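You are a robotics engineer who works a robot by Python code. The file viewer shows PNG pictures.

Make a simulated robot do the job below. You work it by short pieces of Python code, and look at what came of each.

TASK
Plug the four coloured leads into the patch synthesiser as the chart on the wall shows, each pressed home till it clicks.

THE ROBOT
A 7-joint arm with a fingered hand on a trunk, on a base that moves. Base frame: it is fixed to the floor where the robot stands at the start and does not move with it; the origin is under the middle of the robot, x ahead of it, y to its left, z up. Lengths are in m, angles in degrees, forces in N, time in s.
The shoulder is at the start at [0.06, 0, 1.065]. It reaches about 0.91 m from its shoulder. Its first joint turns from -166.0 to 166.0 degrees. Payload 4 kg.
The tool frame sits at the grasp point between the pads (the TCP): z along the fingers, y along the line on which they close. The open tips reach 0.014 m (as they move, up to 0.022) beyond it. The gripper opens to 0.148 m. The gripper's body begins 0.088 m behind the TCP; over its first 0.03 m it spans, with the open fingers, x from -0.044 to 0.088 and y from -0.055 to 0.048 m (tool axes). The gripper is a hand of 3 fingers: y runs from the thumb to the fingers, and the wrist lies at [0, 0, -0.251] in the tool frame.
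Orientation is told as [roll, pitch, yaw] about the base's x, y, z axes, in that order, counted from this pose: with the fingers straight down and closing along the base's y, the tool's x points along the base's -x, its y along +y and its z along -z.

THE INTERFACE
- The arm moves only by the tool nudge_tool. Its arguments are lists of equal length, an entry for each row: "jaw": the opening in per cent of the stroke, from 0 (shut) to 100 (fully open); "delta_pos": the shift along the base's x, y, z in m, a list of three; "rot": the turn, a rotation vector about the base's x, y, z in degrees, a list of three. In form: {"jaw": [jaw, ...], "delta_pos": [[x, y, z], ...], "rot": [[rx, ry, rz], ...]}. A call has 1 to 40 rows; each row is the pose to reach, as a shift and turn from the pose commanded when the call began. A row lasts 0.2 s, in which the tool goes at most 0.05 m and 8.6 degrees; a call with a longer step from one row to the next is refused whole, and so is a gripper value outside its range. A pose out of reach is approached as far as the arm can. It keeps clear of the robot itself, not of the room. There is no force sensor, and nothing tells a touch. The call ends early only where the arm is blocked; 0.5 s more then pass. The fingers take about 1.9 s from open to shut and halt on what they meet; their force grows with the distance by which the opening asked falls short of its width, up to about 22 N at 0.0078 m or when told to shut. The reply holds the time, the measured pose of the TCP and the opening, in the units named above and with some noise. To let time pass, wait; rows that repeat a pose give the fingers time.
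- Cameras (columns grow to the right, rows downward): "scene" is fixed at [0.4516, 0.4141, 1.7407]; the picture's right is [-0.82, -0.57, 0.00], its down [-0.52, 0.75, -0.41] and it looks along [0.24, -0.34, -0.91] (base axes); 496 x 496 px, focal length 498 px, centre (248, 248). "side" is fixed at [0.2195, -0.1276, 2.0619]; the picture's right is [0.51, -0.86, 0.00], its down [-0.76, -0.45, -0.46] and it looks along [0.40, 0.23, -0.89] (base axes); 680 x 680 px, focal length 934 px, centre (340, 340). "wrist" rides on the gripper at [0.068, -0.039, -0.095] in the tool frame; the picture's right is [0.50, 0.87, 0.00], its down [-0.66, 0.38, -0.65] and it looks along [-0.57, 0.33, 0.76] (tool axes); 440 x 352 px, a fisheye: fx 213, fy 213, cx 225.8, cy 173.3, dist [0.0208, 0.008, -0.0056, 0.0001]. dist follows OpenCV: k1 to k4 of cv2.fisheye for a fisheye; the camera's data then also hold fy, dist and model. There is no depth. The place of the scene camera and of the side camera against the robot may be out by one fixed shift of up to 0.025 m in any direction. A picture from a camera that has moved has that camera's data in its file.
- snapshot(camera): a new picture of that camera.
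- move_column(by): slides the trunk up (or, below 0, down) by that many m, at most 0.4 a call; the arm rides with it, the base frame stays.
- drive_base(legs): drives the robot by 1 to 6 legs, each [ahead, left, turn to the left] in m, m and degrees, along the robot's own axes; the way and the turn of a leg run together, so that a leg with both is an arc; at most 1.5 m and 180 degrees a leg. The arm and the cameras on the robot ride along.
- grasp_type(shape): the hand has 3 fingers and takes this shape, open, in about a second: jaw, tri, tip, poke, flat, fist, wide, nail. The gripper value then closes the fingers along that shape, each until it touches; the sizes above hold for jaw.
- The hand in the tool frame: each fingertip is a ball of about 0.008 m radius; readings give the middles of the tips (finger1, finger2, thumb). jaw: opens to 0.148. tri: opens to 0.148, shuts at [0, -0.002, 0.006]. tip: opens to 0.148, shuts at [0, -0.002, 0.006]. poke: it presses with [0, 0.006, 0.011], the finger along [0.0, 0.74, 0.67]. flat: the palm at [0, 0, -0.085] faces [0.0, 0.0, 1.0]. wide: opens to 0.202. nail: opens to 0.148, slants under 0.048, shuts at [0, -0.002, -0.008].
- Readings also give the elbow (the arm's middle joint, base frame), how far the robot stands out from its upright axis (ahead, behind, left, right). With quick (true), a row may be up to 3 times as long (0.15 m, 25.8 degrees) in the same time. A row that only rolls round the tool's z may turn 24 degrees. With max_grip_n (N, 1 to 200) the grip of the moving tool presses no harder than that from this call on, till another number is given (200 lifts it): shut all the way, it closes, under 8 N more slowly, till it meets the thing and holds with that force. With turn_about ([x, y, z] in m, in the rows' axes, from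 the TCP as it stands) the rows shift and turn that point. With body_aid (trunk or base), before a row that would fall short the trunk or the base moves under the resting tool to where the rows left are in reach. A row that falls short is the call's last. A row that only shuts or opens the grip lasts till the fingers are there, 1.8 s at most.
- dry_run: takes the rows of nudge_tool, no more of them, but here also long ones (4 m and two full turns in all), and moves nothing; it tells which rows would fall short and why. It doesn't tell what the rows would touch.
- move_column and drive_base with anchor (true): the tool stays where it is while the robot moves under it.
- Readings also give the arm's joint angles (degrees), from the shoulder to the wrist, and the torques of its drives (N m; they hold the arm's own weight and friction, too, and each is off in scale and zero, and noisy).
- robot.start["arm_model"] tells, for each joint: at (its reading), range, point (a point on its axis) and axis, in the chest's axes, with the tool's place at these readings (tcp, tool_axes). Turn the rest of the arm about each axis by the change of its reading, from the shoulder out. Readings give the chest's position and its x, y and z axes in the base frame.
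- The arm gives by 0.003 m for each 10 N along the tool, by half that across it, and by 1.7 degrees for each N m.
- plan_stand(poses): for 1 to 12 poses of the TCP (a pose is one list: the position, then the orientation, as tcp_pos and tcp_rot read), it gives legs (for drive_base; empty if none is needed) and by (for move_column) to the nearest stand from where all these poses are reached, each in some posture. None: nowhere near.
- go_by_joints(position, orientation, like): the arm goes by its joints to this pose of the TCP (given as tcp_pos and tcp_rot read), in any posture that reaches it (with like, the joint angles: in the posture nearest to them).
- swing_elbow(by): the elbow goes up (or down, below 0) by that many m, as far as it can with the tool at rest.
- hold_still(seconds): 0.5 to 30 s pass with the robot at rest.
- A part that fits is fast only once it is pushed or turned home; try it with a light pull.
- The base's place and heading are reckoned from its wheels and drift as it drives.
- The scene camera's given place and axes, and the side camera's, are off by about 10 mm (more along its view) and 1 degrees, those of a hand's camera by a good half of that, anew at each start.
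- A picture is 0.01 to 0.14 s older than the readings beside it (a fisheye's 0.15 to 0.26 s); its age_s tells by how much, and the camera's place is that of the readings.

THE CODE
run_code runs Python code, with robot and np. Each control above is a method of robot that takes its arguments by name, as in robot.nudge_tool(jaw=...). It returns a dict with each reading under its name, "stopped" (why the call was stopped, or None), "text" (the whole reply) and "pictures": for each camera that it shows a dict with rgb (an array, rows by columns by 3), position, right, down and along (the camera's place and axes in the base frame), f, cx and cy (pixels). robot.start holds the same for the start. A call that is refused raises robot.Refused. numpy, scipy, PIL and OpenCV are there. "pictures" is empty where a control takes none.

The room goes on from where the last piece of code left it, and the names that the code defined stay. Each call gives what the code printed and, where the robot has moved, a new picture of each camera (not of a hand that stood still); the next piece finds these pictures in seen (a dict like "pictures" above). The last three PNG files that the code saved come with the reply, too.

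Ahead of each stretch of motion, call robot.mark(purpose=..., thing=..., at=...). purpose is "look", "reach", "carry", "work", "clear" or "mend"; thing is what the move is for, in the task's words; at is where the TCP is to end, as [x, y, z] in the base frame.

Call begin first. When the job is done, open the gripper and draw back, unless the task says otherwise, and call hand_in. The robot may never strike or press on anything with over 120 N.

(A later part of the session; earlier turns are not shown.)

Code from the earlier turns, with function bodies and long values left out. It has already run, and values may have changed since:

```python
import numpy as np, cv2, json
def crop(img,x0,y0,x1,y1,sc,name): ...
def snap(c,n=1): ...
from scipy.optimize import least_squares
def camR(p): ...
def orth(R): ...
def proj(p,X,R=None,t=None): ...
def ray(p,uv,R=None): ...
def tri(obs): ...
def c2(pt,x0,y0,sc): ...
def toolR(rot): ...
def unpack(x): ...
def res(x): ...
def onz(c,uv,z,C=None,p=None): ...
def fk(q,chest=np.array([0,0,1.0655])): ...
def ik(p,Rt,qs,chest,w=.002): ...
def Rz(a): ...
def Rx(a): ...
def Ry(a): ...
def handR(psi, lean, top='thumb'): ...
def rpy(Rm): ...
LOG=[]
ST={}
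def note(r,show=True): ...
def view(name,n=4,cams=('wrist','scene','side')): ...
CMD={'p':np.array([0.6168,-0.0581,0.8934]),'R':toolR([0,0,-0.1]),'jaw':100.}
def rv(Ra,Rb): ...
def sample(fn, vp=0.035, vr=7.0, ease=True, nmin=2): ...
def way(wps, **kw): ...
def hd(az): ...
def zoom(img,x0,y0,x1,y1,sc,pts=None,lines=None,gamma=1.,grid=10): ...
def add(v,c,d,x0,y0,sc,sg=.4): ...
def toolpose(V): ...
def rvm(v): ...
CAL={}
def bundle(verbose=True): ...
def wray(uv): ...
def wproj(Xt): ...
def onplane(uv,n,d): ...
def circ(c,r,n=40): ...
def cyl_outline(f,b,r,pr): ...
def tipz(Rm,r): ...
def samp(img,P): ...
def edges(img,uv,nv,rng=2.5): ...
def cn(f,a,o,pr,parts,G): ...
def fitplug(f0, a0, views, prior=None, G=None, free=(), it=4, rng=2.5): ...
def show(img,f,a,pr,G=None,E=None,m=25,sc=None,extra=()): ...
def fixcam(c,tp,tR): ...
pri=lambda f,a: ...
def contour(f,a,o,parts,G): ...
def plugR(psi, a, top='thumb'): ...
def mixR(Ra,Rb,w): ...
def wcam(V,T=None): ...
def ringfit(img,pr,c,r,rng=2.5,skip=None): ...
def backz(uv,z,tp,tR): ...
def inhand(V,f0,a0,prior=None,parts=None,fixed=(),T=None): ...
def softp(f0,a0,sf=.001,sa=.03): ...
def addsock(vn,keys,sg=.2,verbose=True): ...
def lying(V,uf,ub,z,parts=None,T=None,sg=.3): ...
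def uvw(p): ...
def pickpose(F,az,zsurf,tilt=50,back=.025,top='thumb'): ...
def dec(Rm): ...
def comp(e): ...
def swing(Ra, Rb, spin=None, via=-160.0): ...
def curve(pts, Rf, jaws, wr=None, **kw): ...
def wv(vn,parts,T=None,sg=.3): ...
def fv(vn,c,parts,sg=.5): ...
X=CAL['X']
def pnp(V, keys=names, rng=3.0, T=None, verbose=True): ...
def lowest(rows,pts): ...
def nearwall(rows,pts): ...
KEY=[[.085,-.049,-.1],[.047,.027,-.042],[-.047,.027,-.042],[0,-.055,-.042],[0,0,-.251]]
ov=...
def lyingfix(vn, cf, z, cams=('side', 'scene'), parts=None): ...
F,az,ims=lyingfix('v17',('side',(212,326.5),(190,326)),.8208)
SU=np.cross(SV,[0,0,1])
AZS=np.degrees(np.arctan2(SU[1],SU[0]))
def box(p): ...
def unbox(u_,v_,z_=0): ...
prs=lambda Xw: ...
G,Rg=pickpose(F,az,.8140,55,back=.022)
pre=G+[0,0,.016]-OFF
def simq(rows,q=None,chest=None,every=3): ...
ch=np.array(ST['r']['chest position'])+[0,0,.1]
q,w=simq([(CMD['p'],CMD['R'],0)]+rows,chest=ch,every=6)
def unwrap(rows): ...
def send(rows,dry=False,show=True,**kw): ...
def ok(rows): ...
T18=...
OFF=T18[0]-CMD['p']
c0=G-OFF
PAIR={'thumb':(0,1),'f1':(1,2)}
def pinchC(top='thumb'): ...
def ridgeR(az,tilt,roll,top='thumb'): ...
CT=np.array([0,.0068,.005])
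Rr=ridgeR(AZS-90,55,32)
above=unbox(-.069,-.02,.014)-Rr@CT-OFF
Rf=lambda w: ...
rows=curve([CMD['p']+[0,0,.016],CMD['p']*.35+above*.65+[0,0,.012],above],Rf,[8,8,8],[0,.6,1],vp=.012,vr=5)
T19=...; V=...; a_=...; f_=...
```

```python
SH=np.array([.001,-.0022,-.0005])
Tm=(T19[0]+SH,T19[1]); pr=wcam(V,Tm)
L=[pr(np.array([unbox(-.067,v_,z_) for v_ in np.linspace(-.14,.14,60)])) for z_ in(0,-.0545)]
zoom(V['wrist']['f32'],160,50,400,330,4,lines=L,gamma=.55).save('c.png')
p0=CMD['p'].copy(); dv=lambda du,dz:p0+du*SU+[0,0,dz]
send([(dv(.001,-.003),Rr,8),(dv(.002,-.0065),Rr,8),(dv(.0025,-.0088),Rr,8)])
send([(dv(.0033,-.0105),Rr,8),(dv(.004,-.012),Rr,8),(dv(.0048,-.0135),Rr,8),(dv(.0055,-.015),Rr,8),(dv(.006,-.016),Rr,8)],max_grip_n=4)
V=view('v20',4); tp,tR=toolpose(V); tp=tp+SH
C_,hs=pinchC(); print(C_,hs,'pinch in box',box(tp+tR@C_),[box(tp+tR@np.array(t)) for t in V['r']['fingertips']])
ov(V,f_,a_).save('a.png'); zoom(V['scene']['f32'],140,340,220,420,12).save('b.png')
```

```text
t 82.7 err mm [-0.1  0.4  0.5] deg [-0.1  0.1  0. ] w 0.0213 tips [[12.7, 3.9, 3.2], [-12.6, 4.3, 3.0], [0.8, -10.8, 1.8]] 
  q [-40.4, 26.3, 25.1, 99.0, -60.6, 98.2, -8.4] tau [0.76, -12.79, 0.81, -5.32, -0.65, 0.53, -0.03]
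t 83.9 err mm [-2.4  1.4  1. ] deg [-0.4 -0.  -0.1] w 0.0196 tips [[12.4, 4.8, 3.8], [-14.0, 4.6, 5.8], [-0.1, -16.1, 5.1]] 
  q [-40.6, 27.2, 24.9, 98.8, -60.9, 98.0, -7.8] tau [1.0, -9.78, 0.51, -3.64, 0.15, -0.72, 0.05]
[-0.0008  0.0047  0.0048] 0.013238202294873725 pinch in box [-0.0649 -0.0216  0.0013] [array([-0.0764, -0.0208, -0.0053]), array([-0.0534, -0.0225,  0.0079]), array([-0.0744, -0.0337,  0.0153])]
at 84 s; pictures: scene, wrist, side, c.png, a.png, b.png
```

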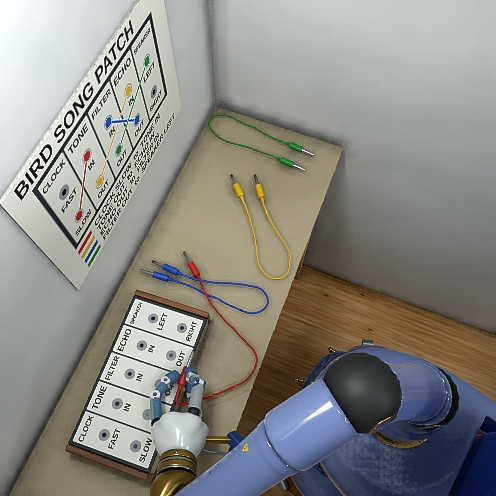

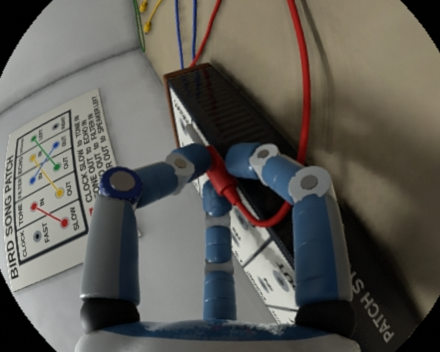

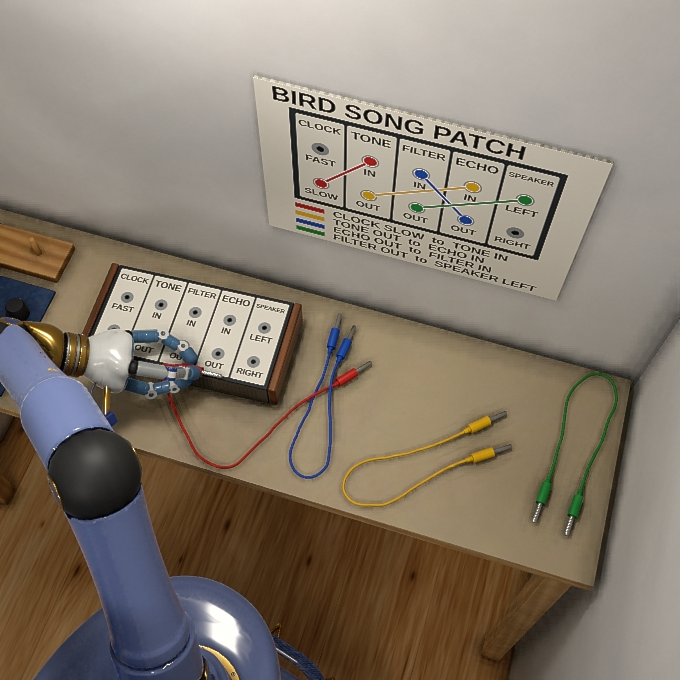

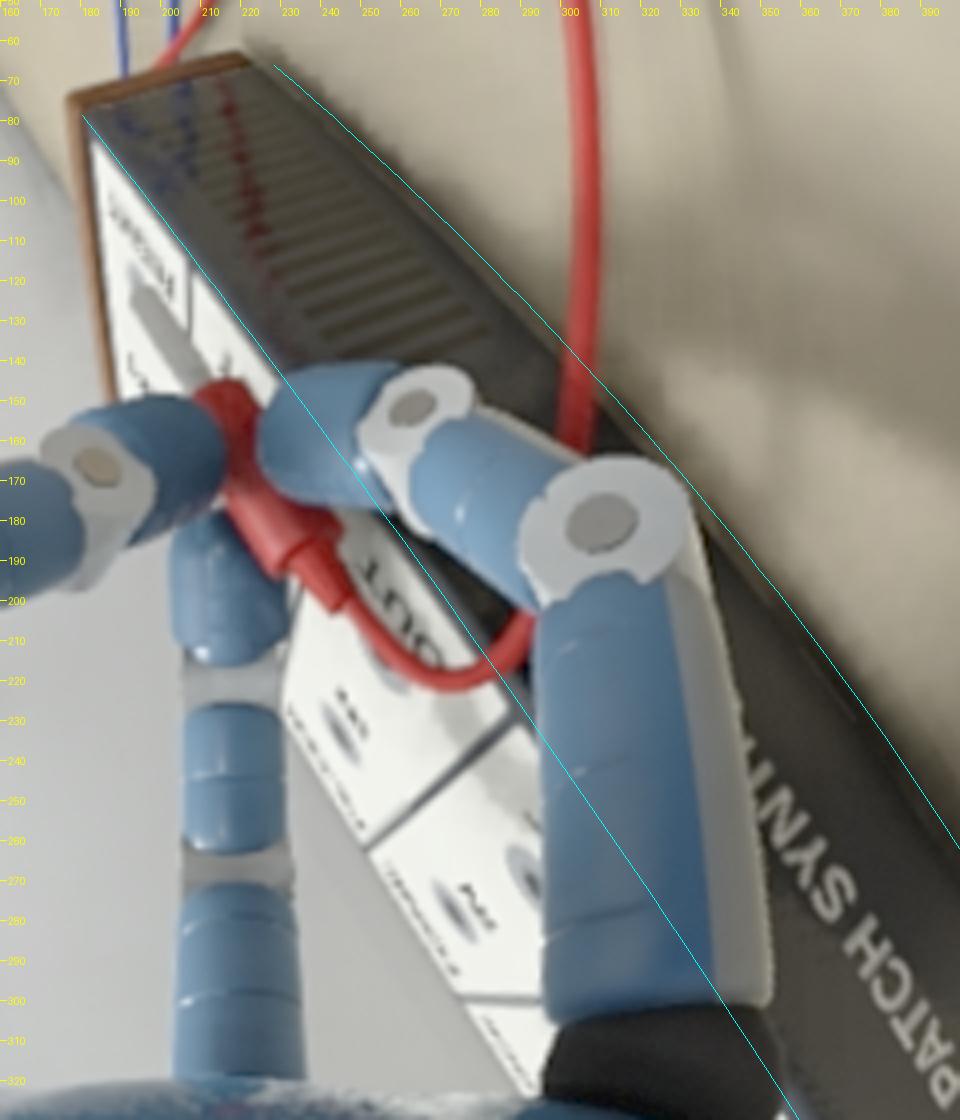

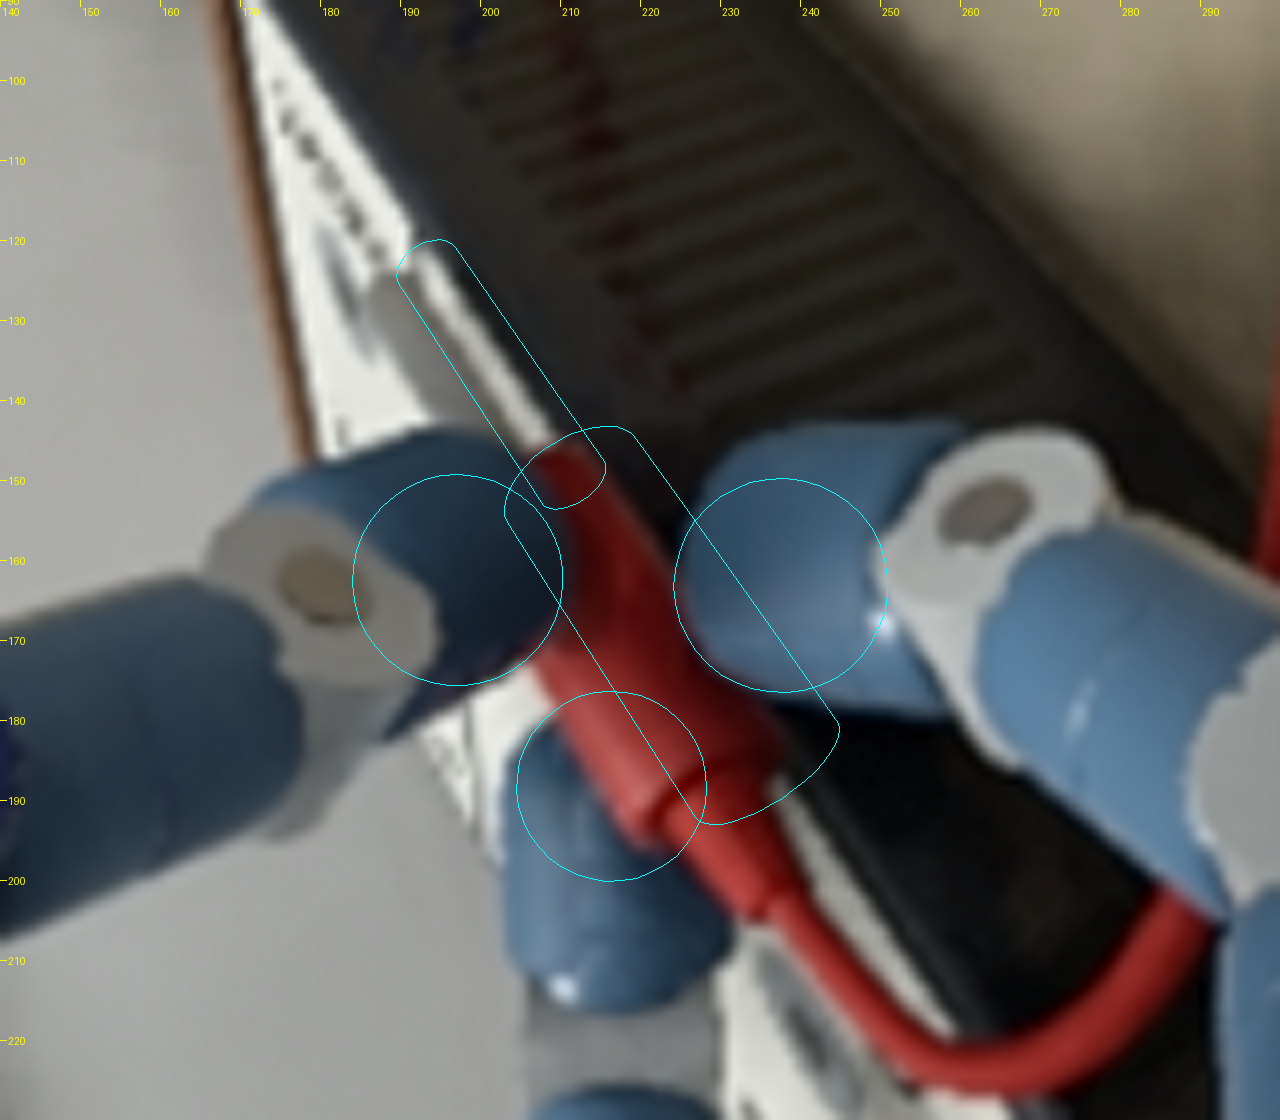

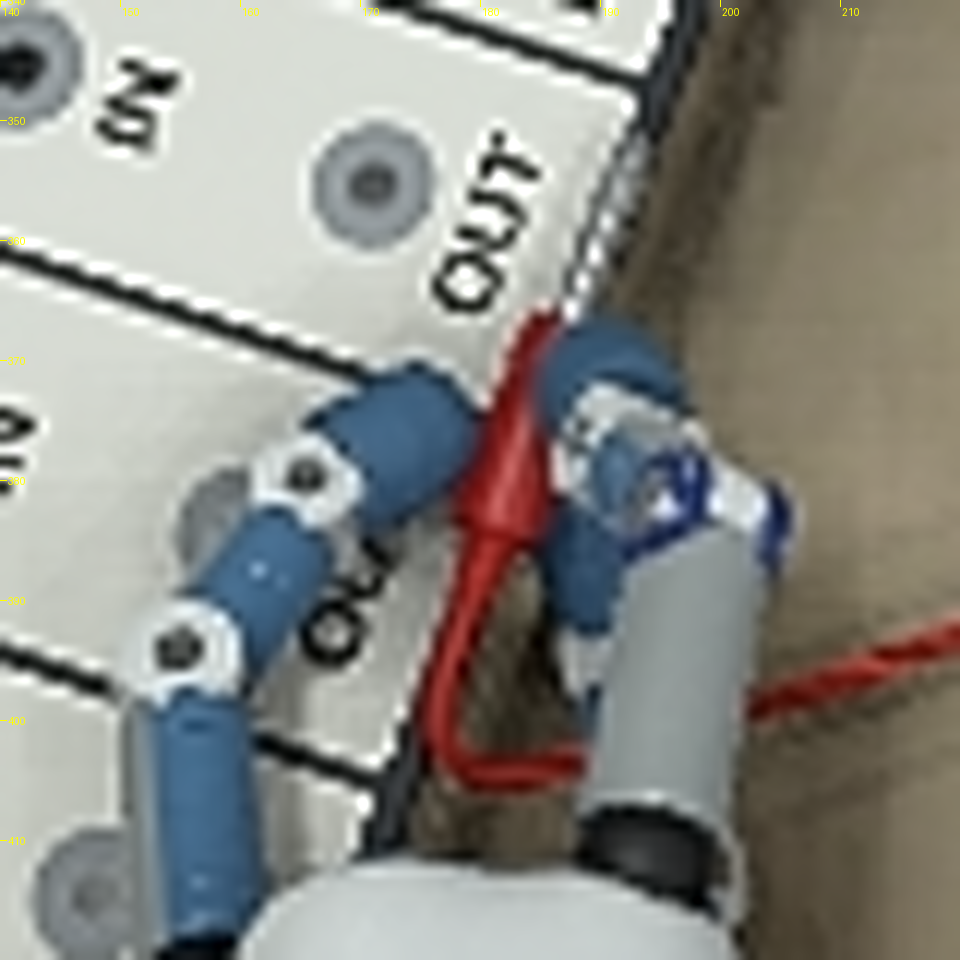

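```python
robot.mark(purpose='carry',thing='red lead',at=list(X['TIN']+[0,0,.03]))
p0=CMD['p'].copy()
send([(dv(-.001,.002),Rr,3),(dv(-.001,.002),Rr,3),(dv(-.003,.006),Rr,3),(dv(-.004,.012),Rr,3),(dv(-.003,.018),Rr,3)],max_grip_n=12)
V=view('v21',4); ov(V,f_,a_).save('a.png'); zoom(V['side']['f32'],140,300,240,400,10).save('b.png');zoom(V['scene']['f32'],140,340,220,420,12).save('c.png')
```

```text
t 85.3 err mm [0.5 0.7 0.2] deg [-0.1  0.2 -0.1] w 0.0176 tips [[11.4, 5.1, 3.5], [-13.4, 6.1, 5.1], [0.3, -13.2, 4.0]] 
  q [-40.4, 25.5, 25.0, 98.1, -60.5, 98.8, -9.9] tau [0.47, -13.77, 0.96, -5.16, -0.73, 0.6, 0.03]
at 85 s; pictures: scene, wrist, side, a.png, b.png, c.png
```

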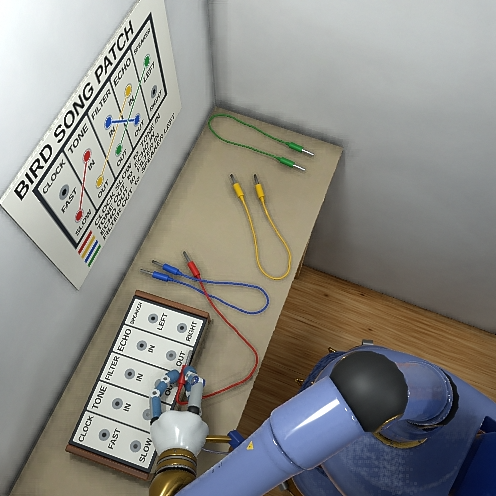

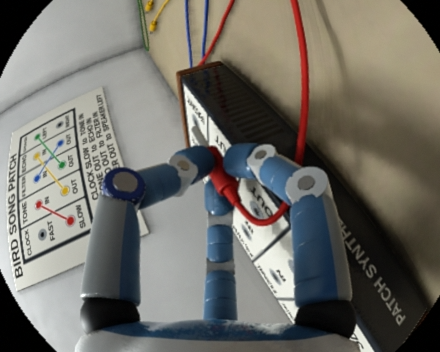

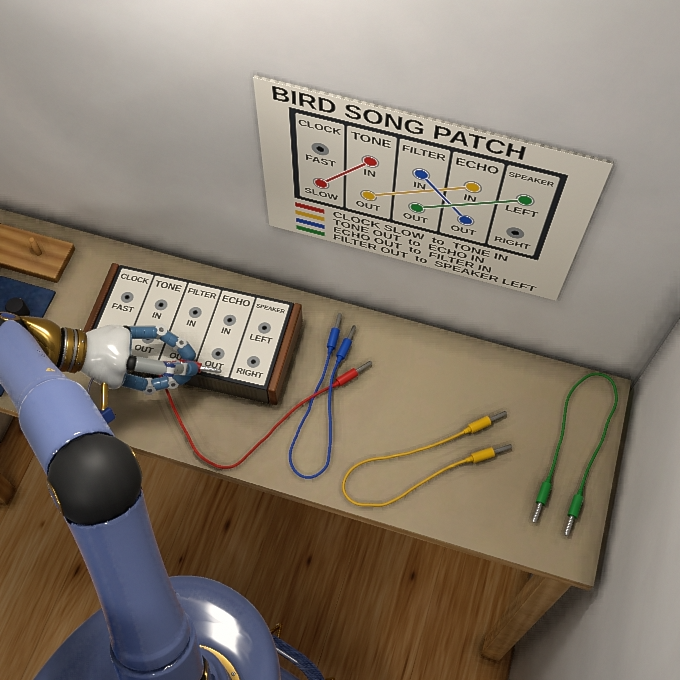

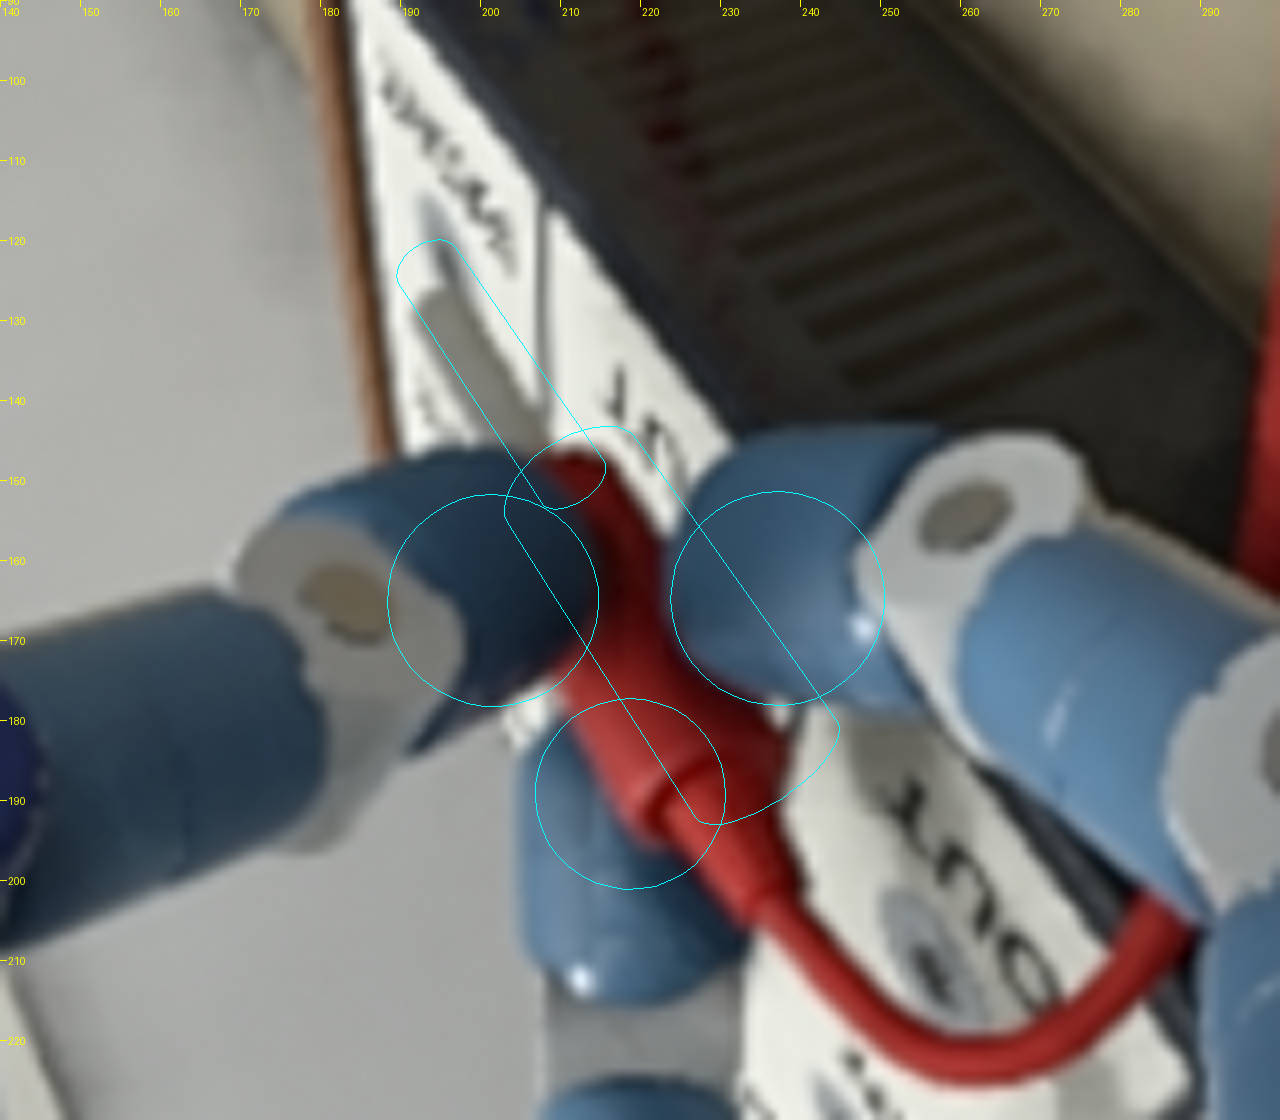

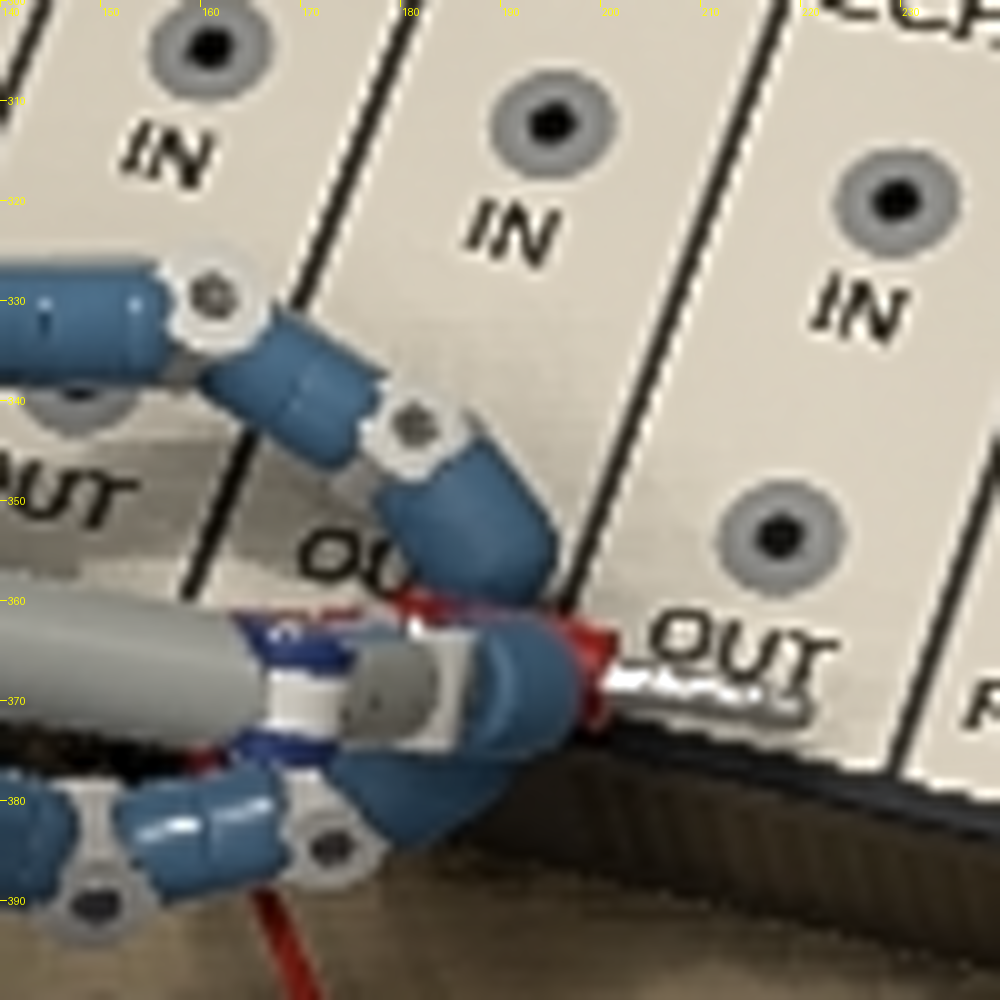

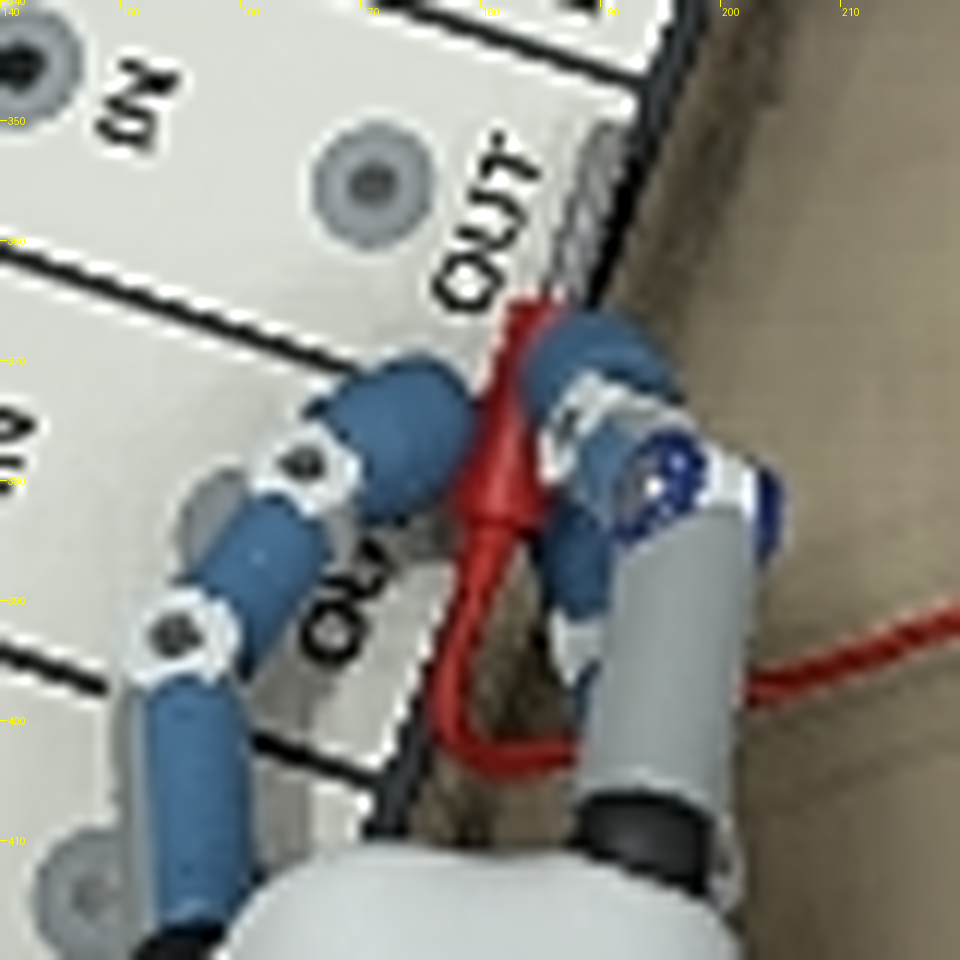

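```python
GEO=dict(Rb=.0066,Rp=.0031,Lb=.032,Lp=.0295)
def chroma(img):
    lab=cv2.cvtColor(np.clip(img/255,0,1).astype(np.float32),cv2.COLOR_RGB2Lab); return np.dstack([lab[...,1]*3,lab[...,2]*3,0*lab[...,0]])
def tipprior(tips,D=.0132,sD=.001,sg=.0007):
    tips=np.array(tips)
    def pr(f,a):
        w=tips-f; d=np.linalg.norm(w-np.outer(w@a,a),axis=1); return np.r_[(d-d.mean())/sg,(d.mean()-D)/sD]
    return pr
def both(img,o,pr,pb,pp,sg):
    out=[]
    if pb: out.append((chroma(img),o,pr,pb,sg))
    if pp: out.append((img,o,pr,pp,sg))
    return out
def fithand(V,T,f0,a0,spec,rng=2.5,tips=True,extra=None,files='abc'):
    vw=[];idx=[]
    for c,(pb,pp) in spec.items():
        o,pr=(CAL['mp'],wproj) if c=='wrist' else fixcam(c,*T)
        n=both(V[c]['f32'],o,pr,pb,pp,.3 if c=='wrist' else .5); idx.append((c,pr,range(len(vw),len(vw)+len(n)))); vw+=n
    tpri=tipprior(V['r']['fingertips']); pri=lambda f,a:np.r_[tpri(f,a) if tips else [],extra(f,a) if extra else []]
    f,a,Gx,E,so=fitplug(f0,a0,vw,pri,rng=rng,it=5)
    w=np.array(V['r']['fingertips'])-f
    print('f',f,'a',a,'theta',np.degrees(np.arccos(a[2])).round(1),'tip',f+GEO['Lp']*a,'cost',round(so.cost,1),'tip dist',np.linalg.norm(w-np.outer(w@a,a),axis=1),'axial',w@a)
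    for (c,pr,ii),fn in zip(idx,files): show(V[c]['f32'],f,a,pr,E=(np.vstack([E[i][0] for i in ii]),),m=8).save(fn+'.png')
    return f,a
def frompix(tipuv,backuv,tips,a0,f0):
    # first guess from the pixels of the pin's tip and of the middle of the barrel's back
    tpri=tipprior(tips)
    def rs(x):
        a=x[3:]/np.linalg.norm(x[3:]); f=x[:3]
        return np.r_[(wproj(f+GEO['Lp']*a)[0]-tipuv)/.6,(wproj(f-GEO['Lb']*a)[0]-backuv)/.8,tpri(f,a),(np.linalg.norm(x[3:])-1)*100,(a-a0)/.3]
    x=least_squares(rs,np.r_[f0,a0],x_scale=[.001]*3+[.03]*3).x; return x[:3],x[3:]/np.linalg.norm(x[3:])
f0,a0=frompix(c2((428,302),140,90,8),c2((715,800),140,90,8),V['r']['fingertips'],a_,f_); print(f0,a0)
tp,tR=toolpose(V); T21=((tp+np.array(V['r']['tcp_pos']))/2+SH,tR)
pinS=[('side','Rp',1,.008,.024,6),('side','Rp',-1,.008,.024,6),('tip',)]
spec=dict(wrist=([('side','Rb',-1,-.030,-.02,5),('side','Rb',1,-.031,-.028,2),('side','Rb',1,-.008,-.002,3),('front',[20,40,60]),('back',[-110,-125,110,125])],[('side','Rp',1,.012,.025,6),('side','Rp',-1,.012,.025,6),('tip',)]),
          side=([('front',[-55,-35,35,55])],pinS),scene=([('side','Rb',1,-.030,-.022,3),('side','Rb',-1,-.030,-.022,3),('back',[-120,120])],pinS))
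HF,HA=fithand(V,T21,f0,a0,spec,rng=1.5)
```

```text
[-0.002  -0.0087  0.022 ] [-0.0281 -0.4866  0.8732]
f [-0.0015 -0.0086  0.022 ] a [-0.0328 -0.4624  0.8861] theta 27.6 tip [-0.0025 -0.0223  0.0481] cost 49.4 tip dist [0.0127 0.0136 0.0125] axial [-0.0231 -0.0214 -0.0139]
at 85 s; pictures: a.png, b.png, c.png
```

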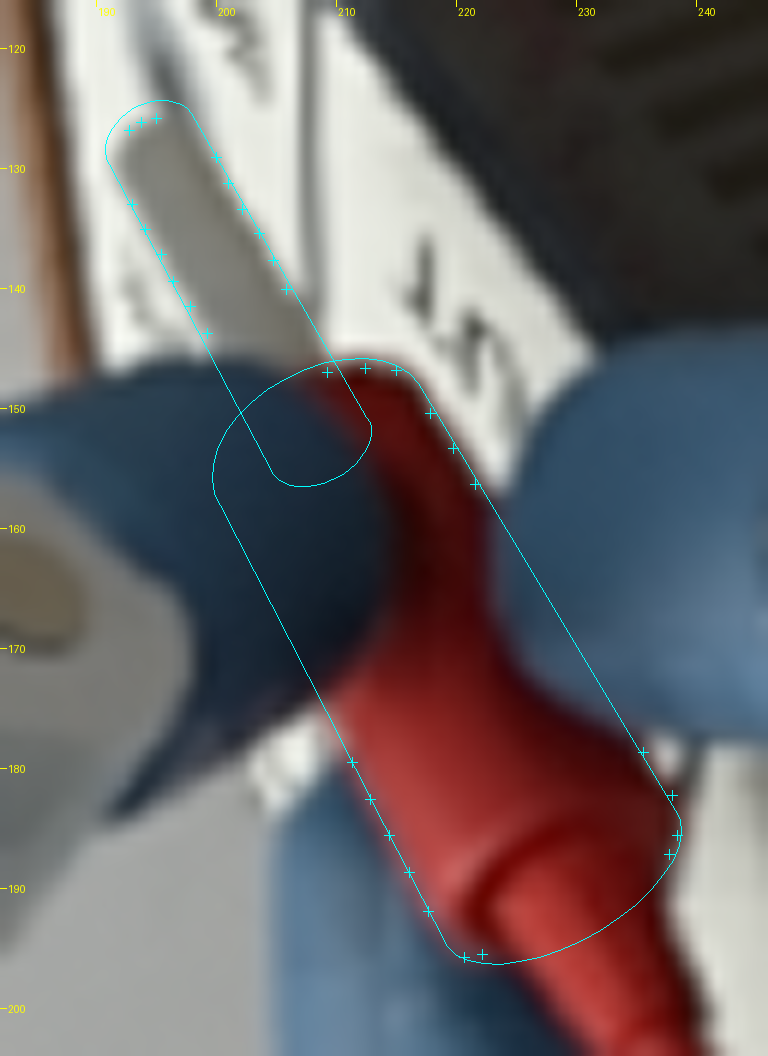

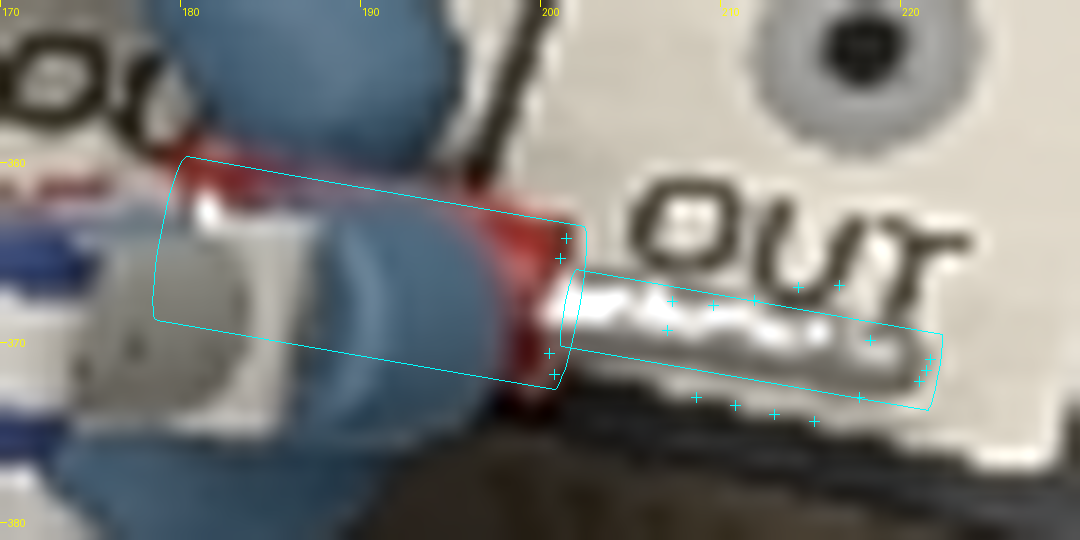

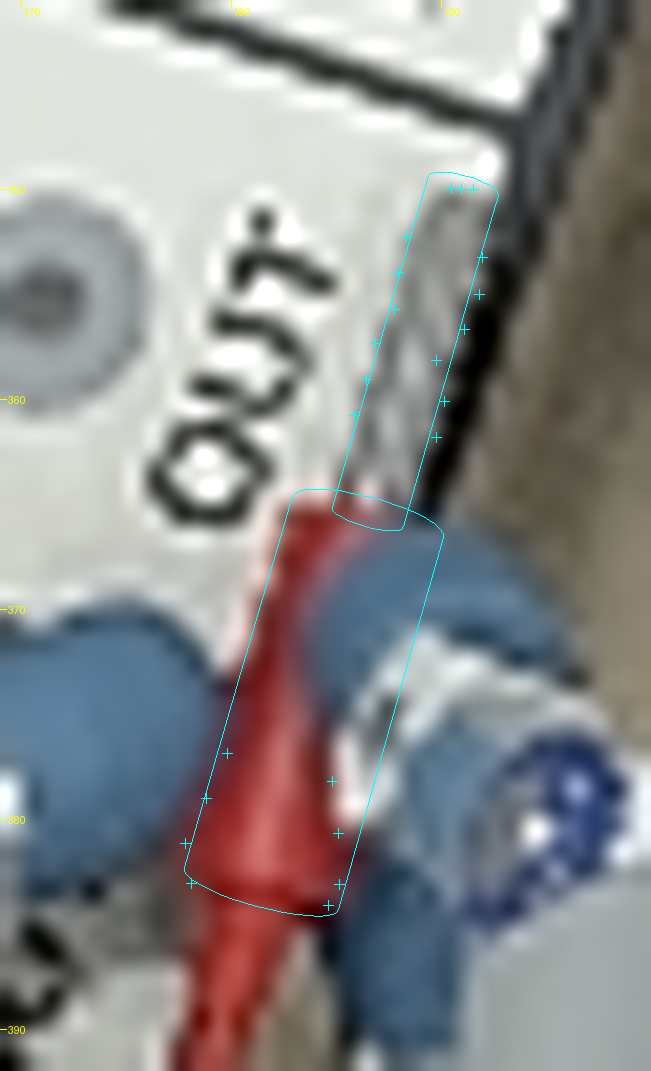

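```python
Ri=plugR(-110,HA); TIP=HF+GEO['Lp']*HA
OFF=np.array([.001,-.002,-.0012])
hov=X['TIN']+[0,0,.012]-Ri@TIP-OFF
Rf=swing(CMD['R'],Ri,-30,via=-160)
rows=curve([CMD['p']*.8+hov*.2+[0,0,.022],CMD['p']*.3+hov*.7+[0,0,.018],hov],Rf,[3,3,3],[.25,.75,1],vp=.02,vr=6.5)
print(len(rows),'tip z',np.array([(p+Rm@TIP)[2] for p,Rm,_ in rows]).round(3),lowest(rows,KEY),nearwall(rows,KEY)); simq(rows,every=5)
if ok(rows):
    send(rows); V=view('v22',6); T22=pnp(V); ov(V,HF,HA,(140,70,290,220)).save('a.png')
    zoom(V['side']['f32'],120,250,220,350,10).save('b.png'); zoom(V['scene']['f32'],80,360,160,440,12).save('c.png')
```

```text
19 tip z [0.834 0.837 0.841 0.844 0.846 0.847 0.846 0.846 0.845 0.844 0.843 0.841 0.84  0.838 0.836 0.834 0.831 0.829 0.827] [np.float64(0.876), np.float64(0.818), np.float64(0.87), np.float64(0.892), np.float64(0.965)] [np.float64(-0.236), np.float64(-0.153), np.float64(-0.074), np.float64(-0.155), np.float64(-0.175)]
1 [-40.  24.  25.  99. -61.  97.  -9.] 0.0
6 [-35.   6.  26. 112. -61.  70.   2.] 0.0
11 [-29.  -5.  16. 116. -38.  36. -10.] 0.0
16 [-24.   5.   5.  99.  16.  46. -51.] 0.0
19 [-23.  16.   5.  83.  20.  62. -48.] 0.0
every row is in reach
t 89.5 err mm [-0.3 -0.5 -0.4] deg [-0.2 -0.1  0.3] w 0.0168 tips [[11.3, 4.2, 3.7], [-11.8, 6.6, 4.9], [-0.8, -11.4, 3.9]] 
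  q [-23.1, 16.7, 6.0, 82.7, 19.7, 62.1, -47.9] tau [0.41, -13.16, 0.61, -6.58, 0.48, -0.41, 0.02]
pnp ['FAST', 'TIN', 'FIN', 'EIN', 'LEFT', 'SLOW', 'TOUT', 'FOUT', 'EOUT'] shift mm [ 0.7 -2.7 -0.4] deg [ 0.02  0.03 -0.01] cost 1.0
at 89 s; pictures: scene, wrist, side, a.png, b.png, c.png
```

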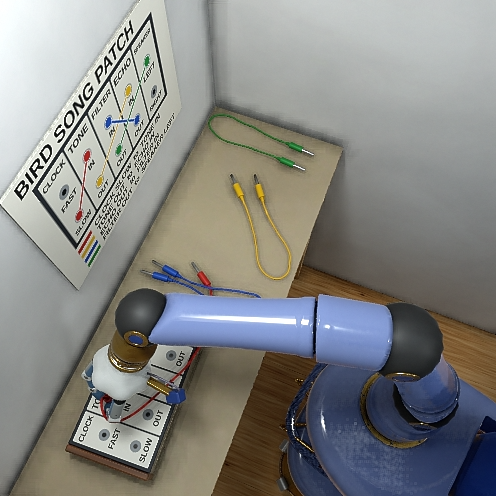

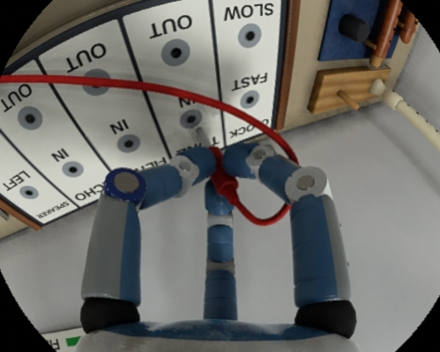

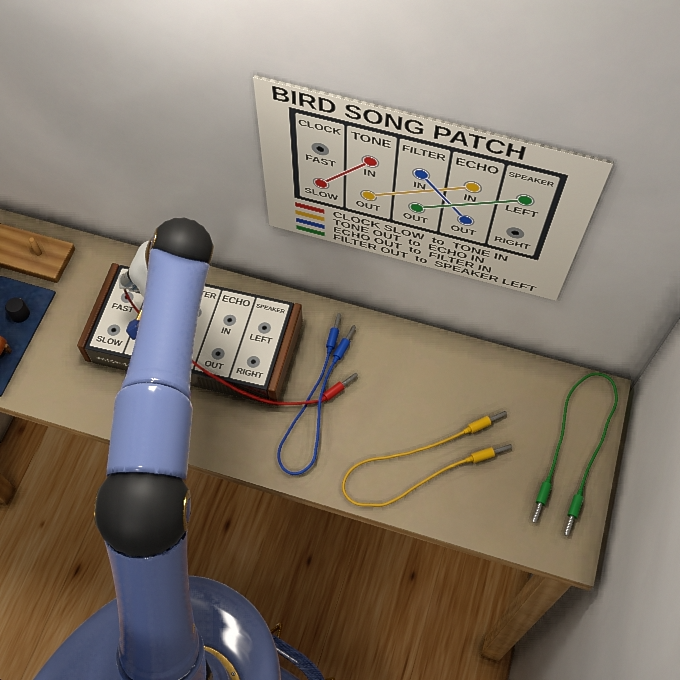

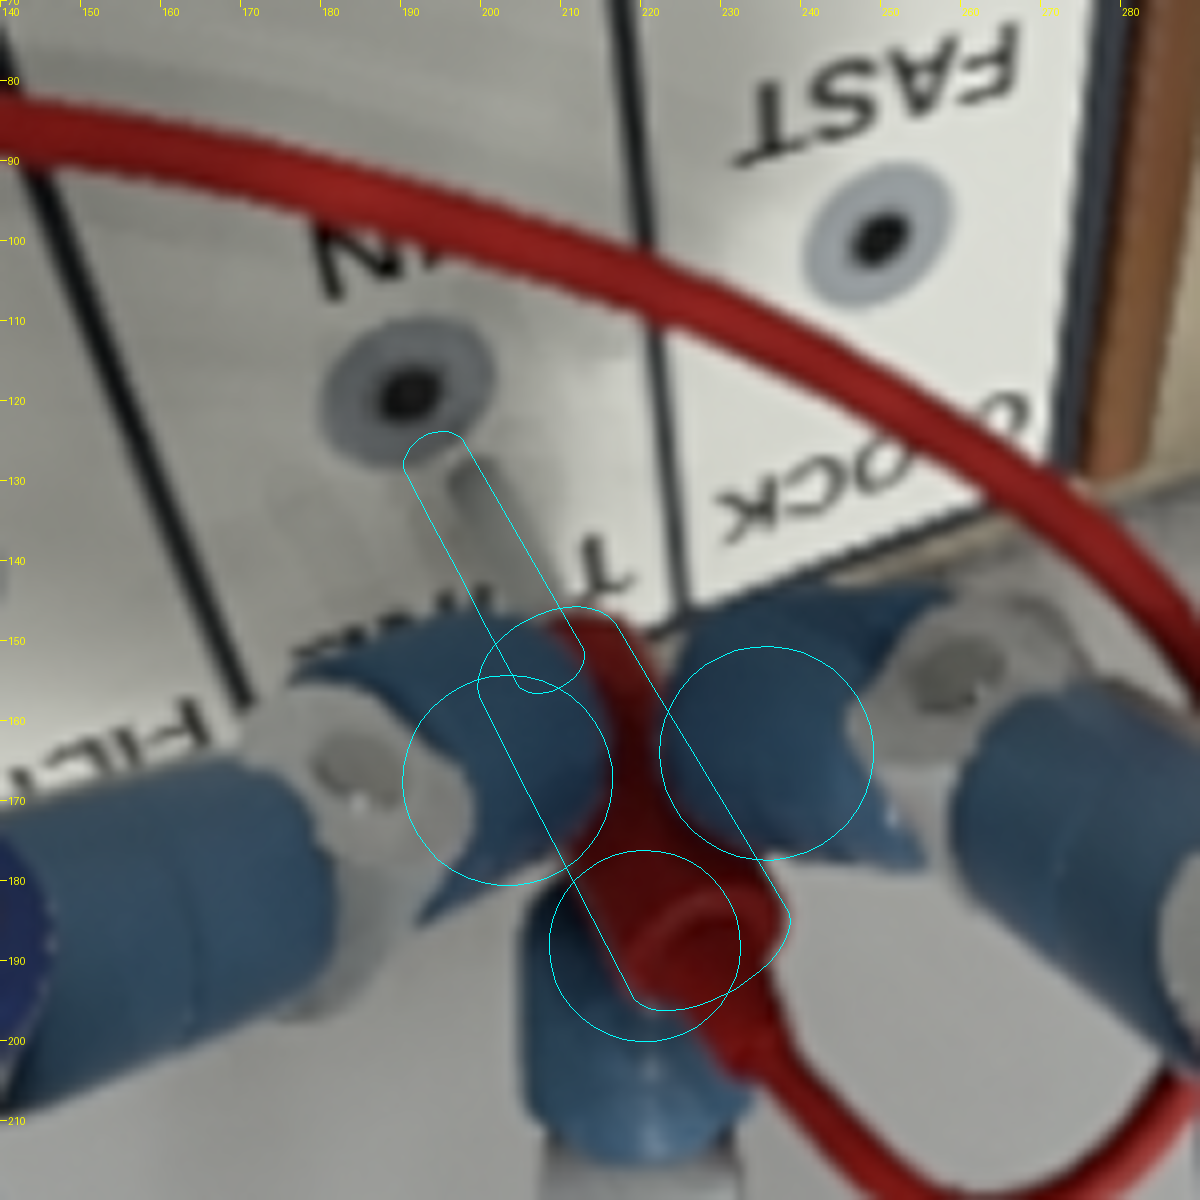

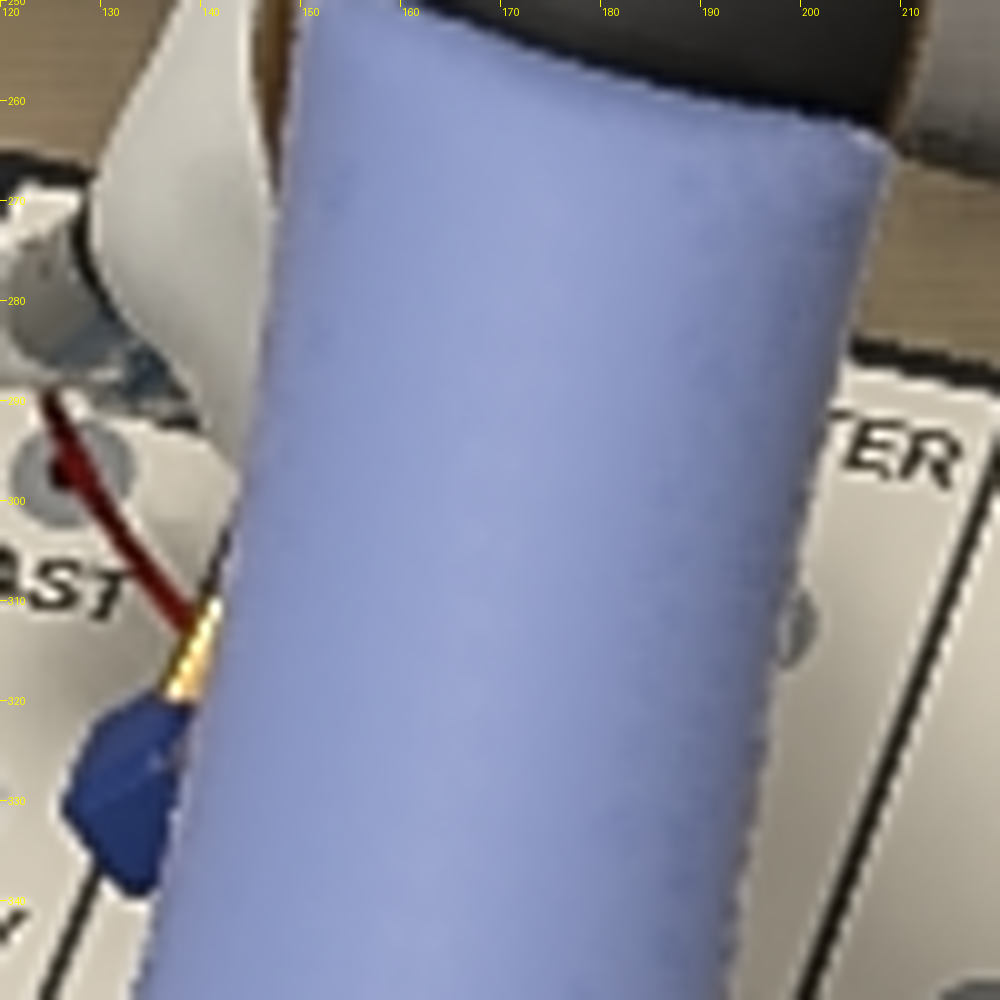

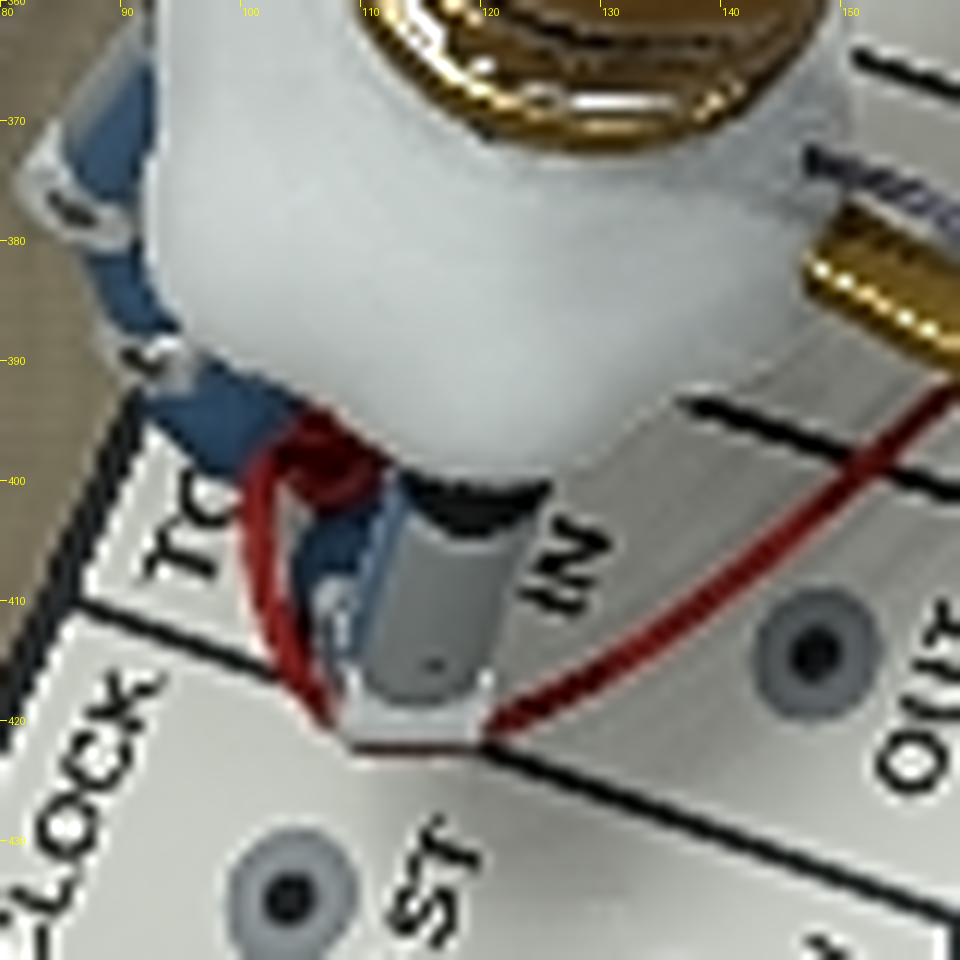

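```python
def stretch(img,box_,lo=None,hi=None):
    x0,y0,x1,y1=box_; a=img[y0:y1,x0:x1].mean(2); lo=np.percentile(a,8) if lo is None else lo; hi=np.percentile(a,85) if hi is None else hi
    return np.clip((img-lo)/(hi-lo)*255,0,255)
V=view('v22',12,cams=('wrist','scene','side'))
zoom(stretch(V['wrist']['f32'],(185,120,215,146),80,170),175,105,245,205,11,grid=5).save('a.png')
```

```text
at 89 s; pictures: a.png
```

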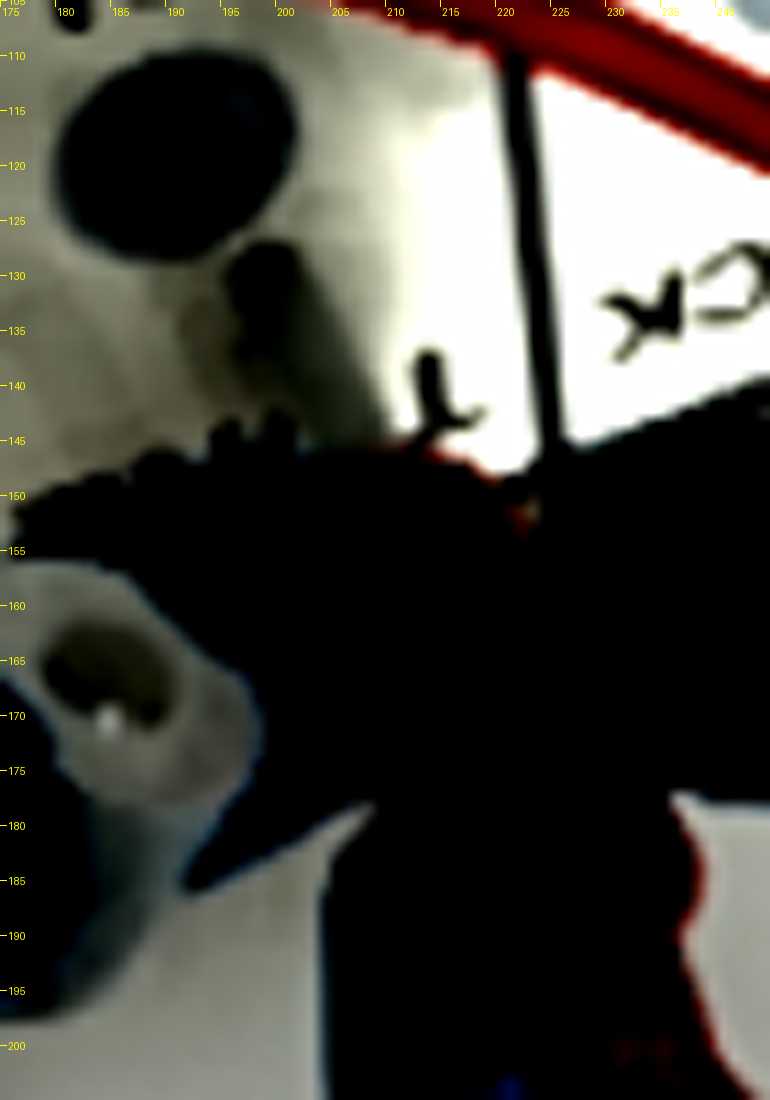

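```python
f0,a0=frompix(np.array([199.,128.6]),np.array([228.3,188.3]),V['r']['fingertips'],HA,HF); print(f0,a0,np.degrees(np.arccos(a0[2])))
spec=dict(wrist=([('side','Rb',-1,-.030,-.02,5),('side','Rb',1,-.031,-.028,2),('side','Rb',1,-.008,-.002,3),('front',[20,40,60]),('back',[-110,-125,110,125])],[('side','Rp',1,.012,.026,6),('side','Rp',-1,.024,.027,2),('tip',)]))
HF2,HA2=fithand(V,T22,f0,a0,spec,rng=1.5)
tp,tR=T22; tipw=tp+tR@(HF2+GEO['Lp']*HA2); print('tip vs socket',box(tipw)-box(X['TIN']),'axis',tR@HA2)
o,pr=fixcam('scene',*T22); show(V['scene']['f32'],HF2,HA2,pr,m=10).save('b.png')
```

```text
[-0.0018 -0.0068  0.0237] [-0.0433 -0.3949  0.9177] 23.40656385327964
f [-0.0022 -0.0068  0.0238] a [-0.0387 -0.3931  0.9187] theta 23.3 tip [-0.0033 -0.0184  0.0509] cost 14.3 tip dist [0.0128 0.0115 0.0121] axial [-0.0233 -0.0222 -0.0165]
tip vs socket [0.0029 0.0024 0.0111] axis [ 0.0337  0.0657 -0.9973]
at 89 s; pictures: a.png, b.png
```

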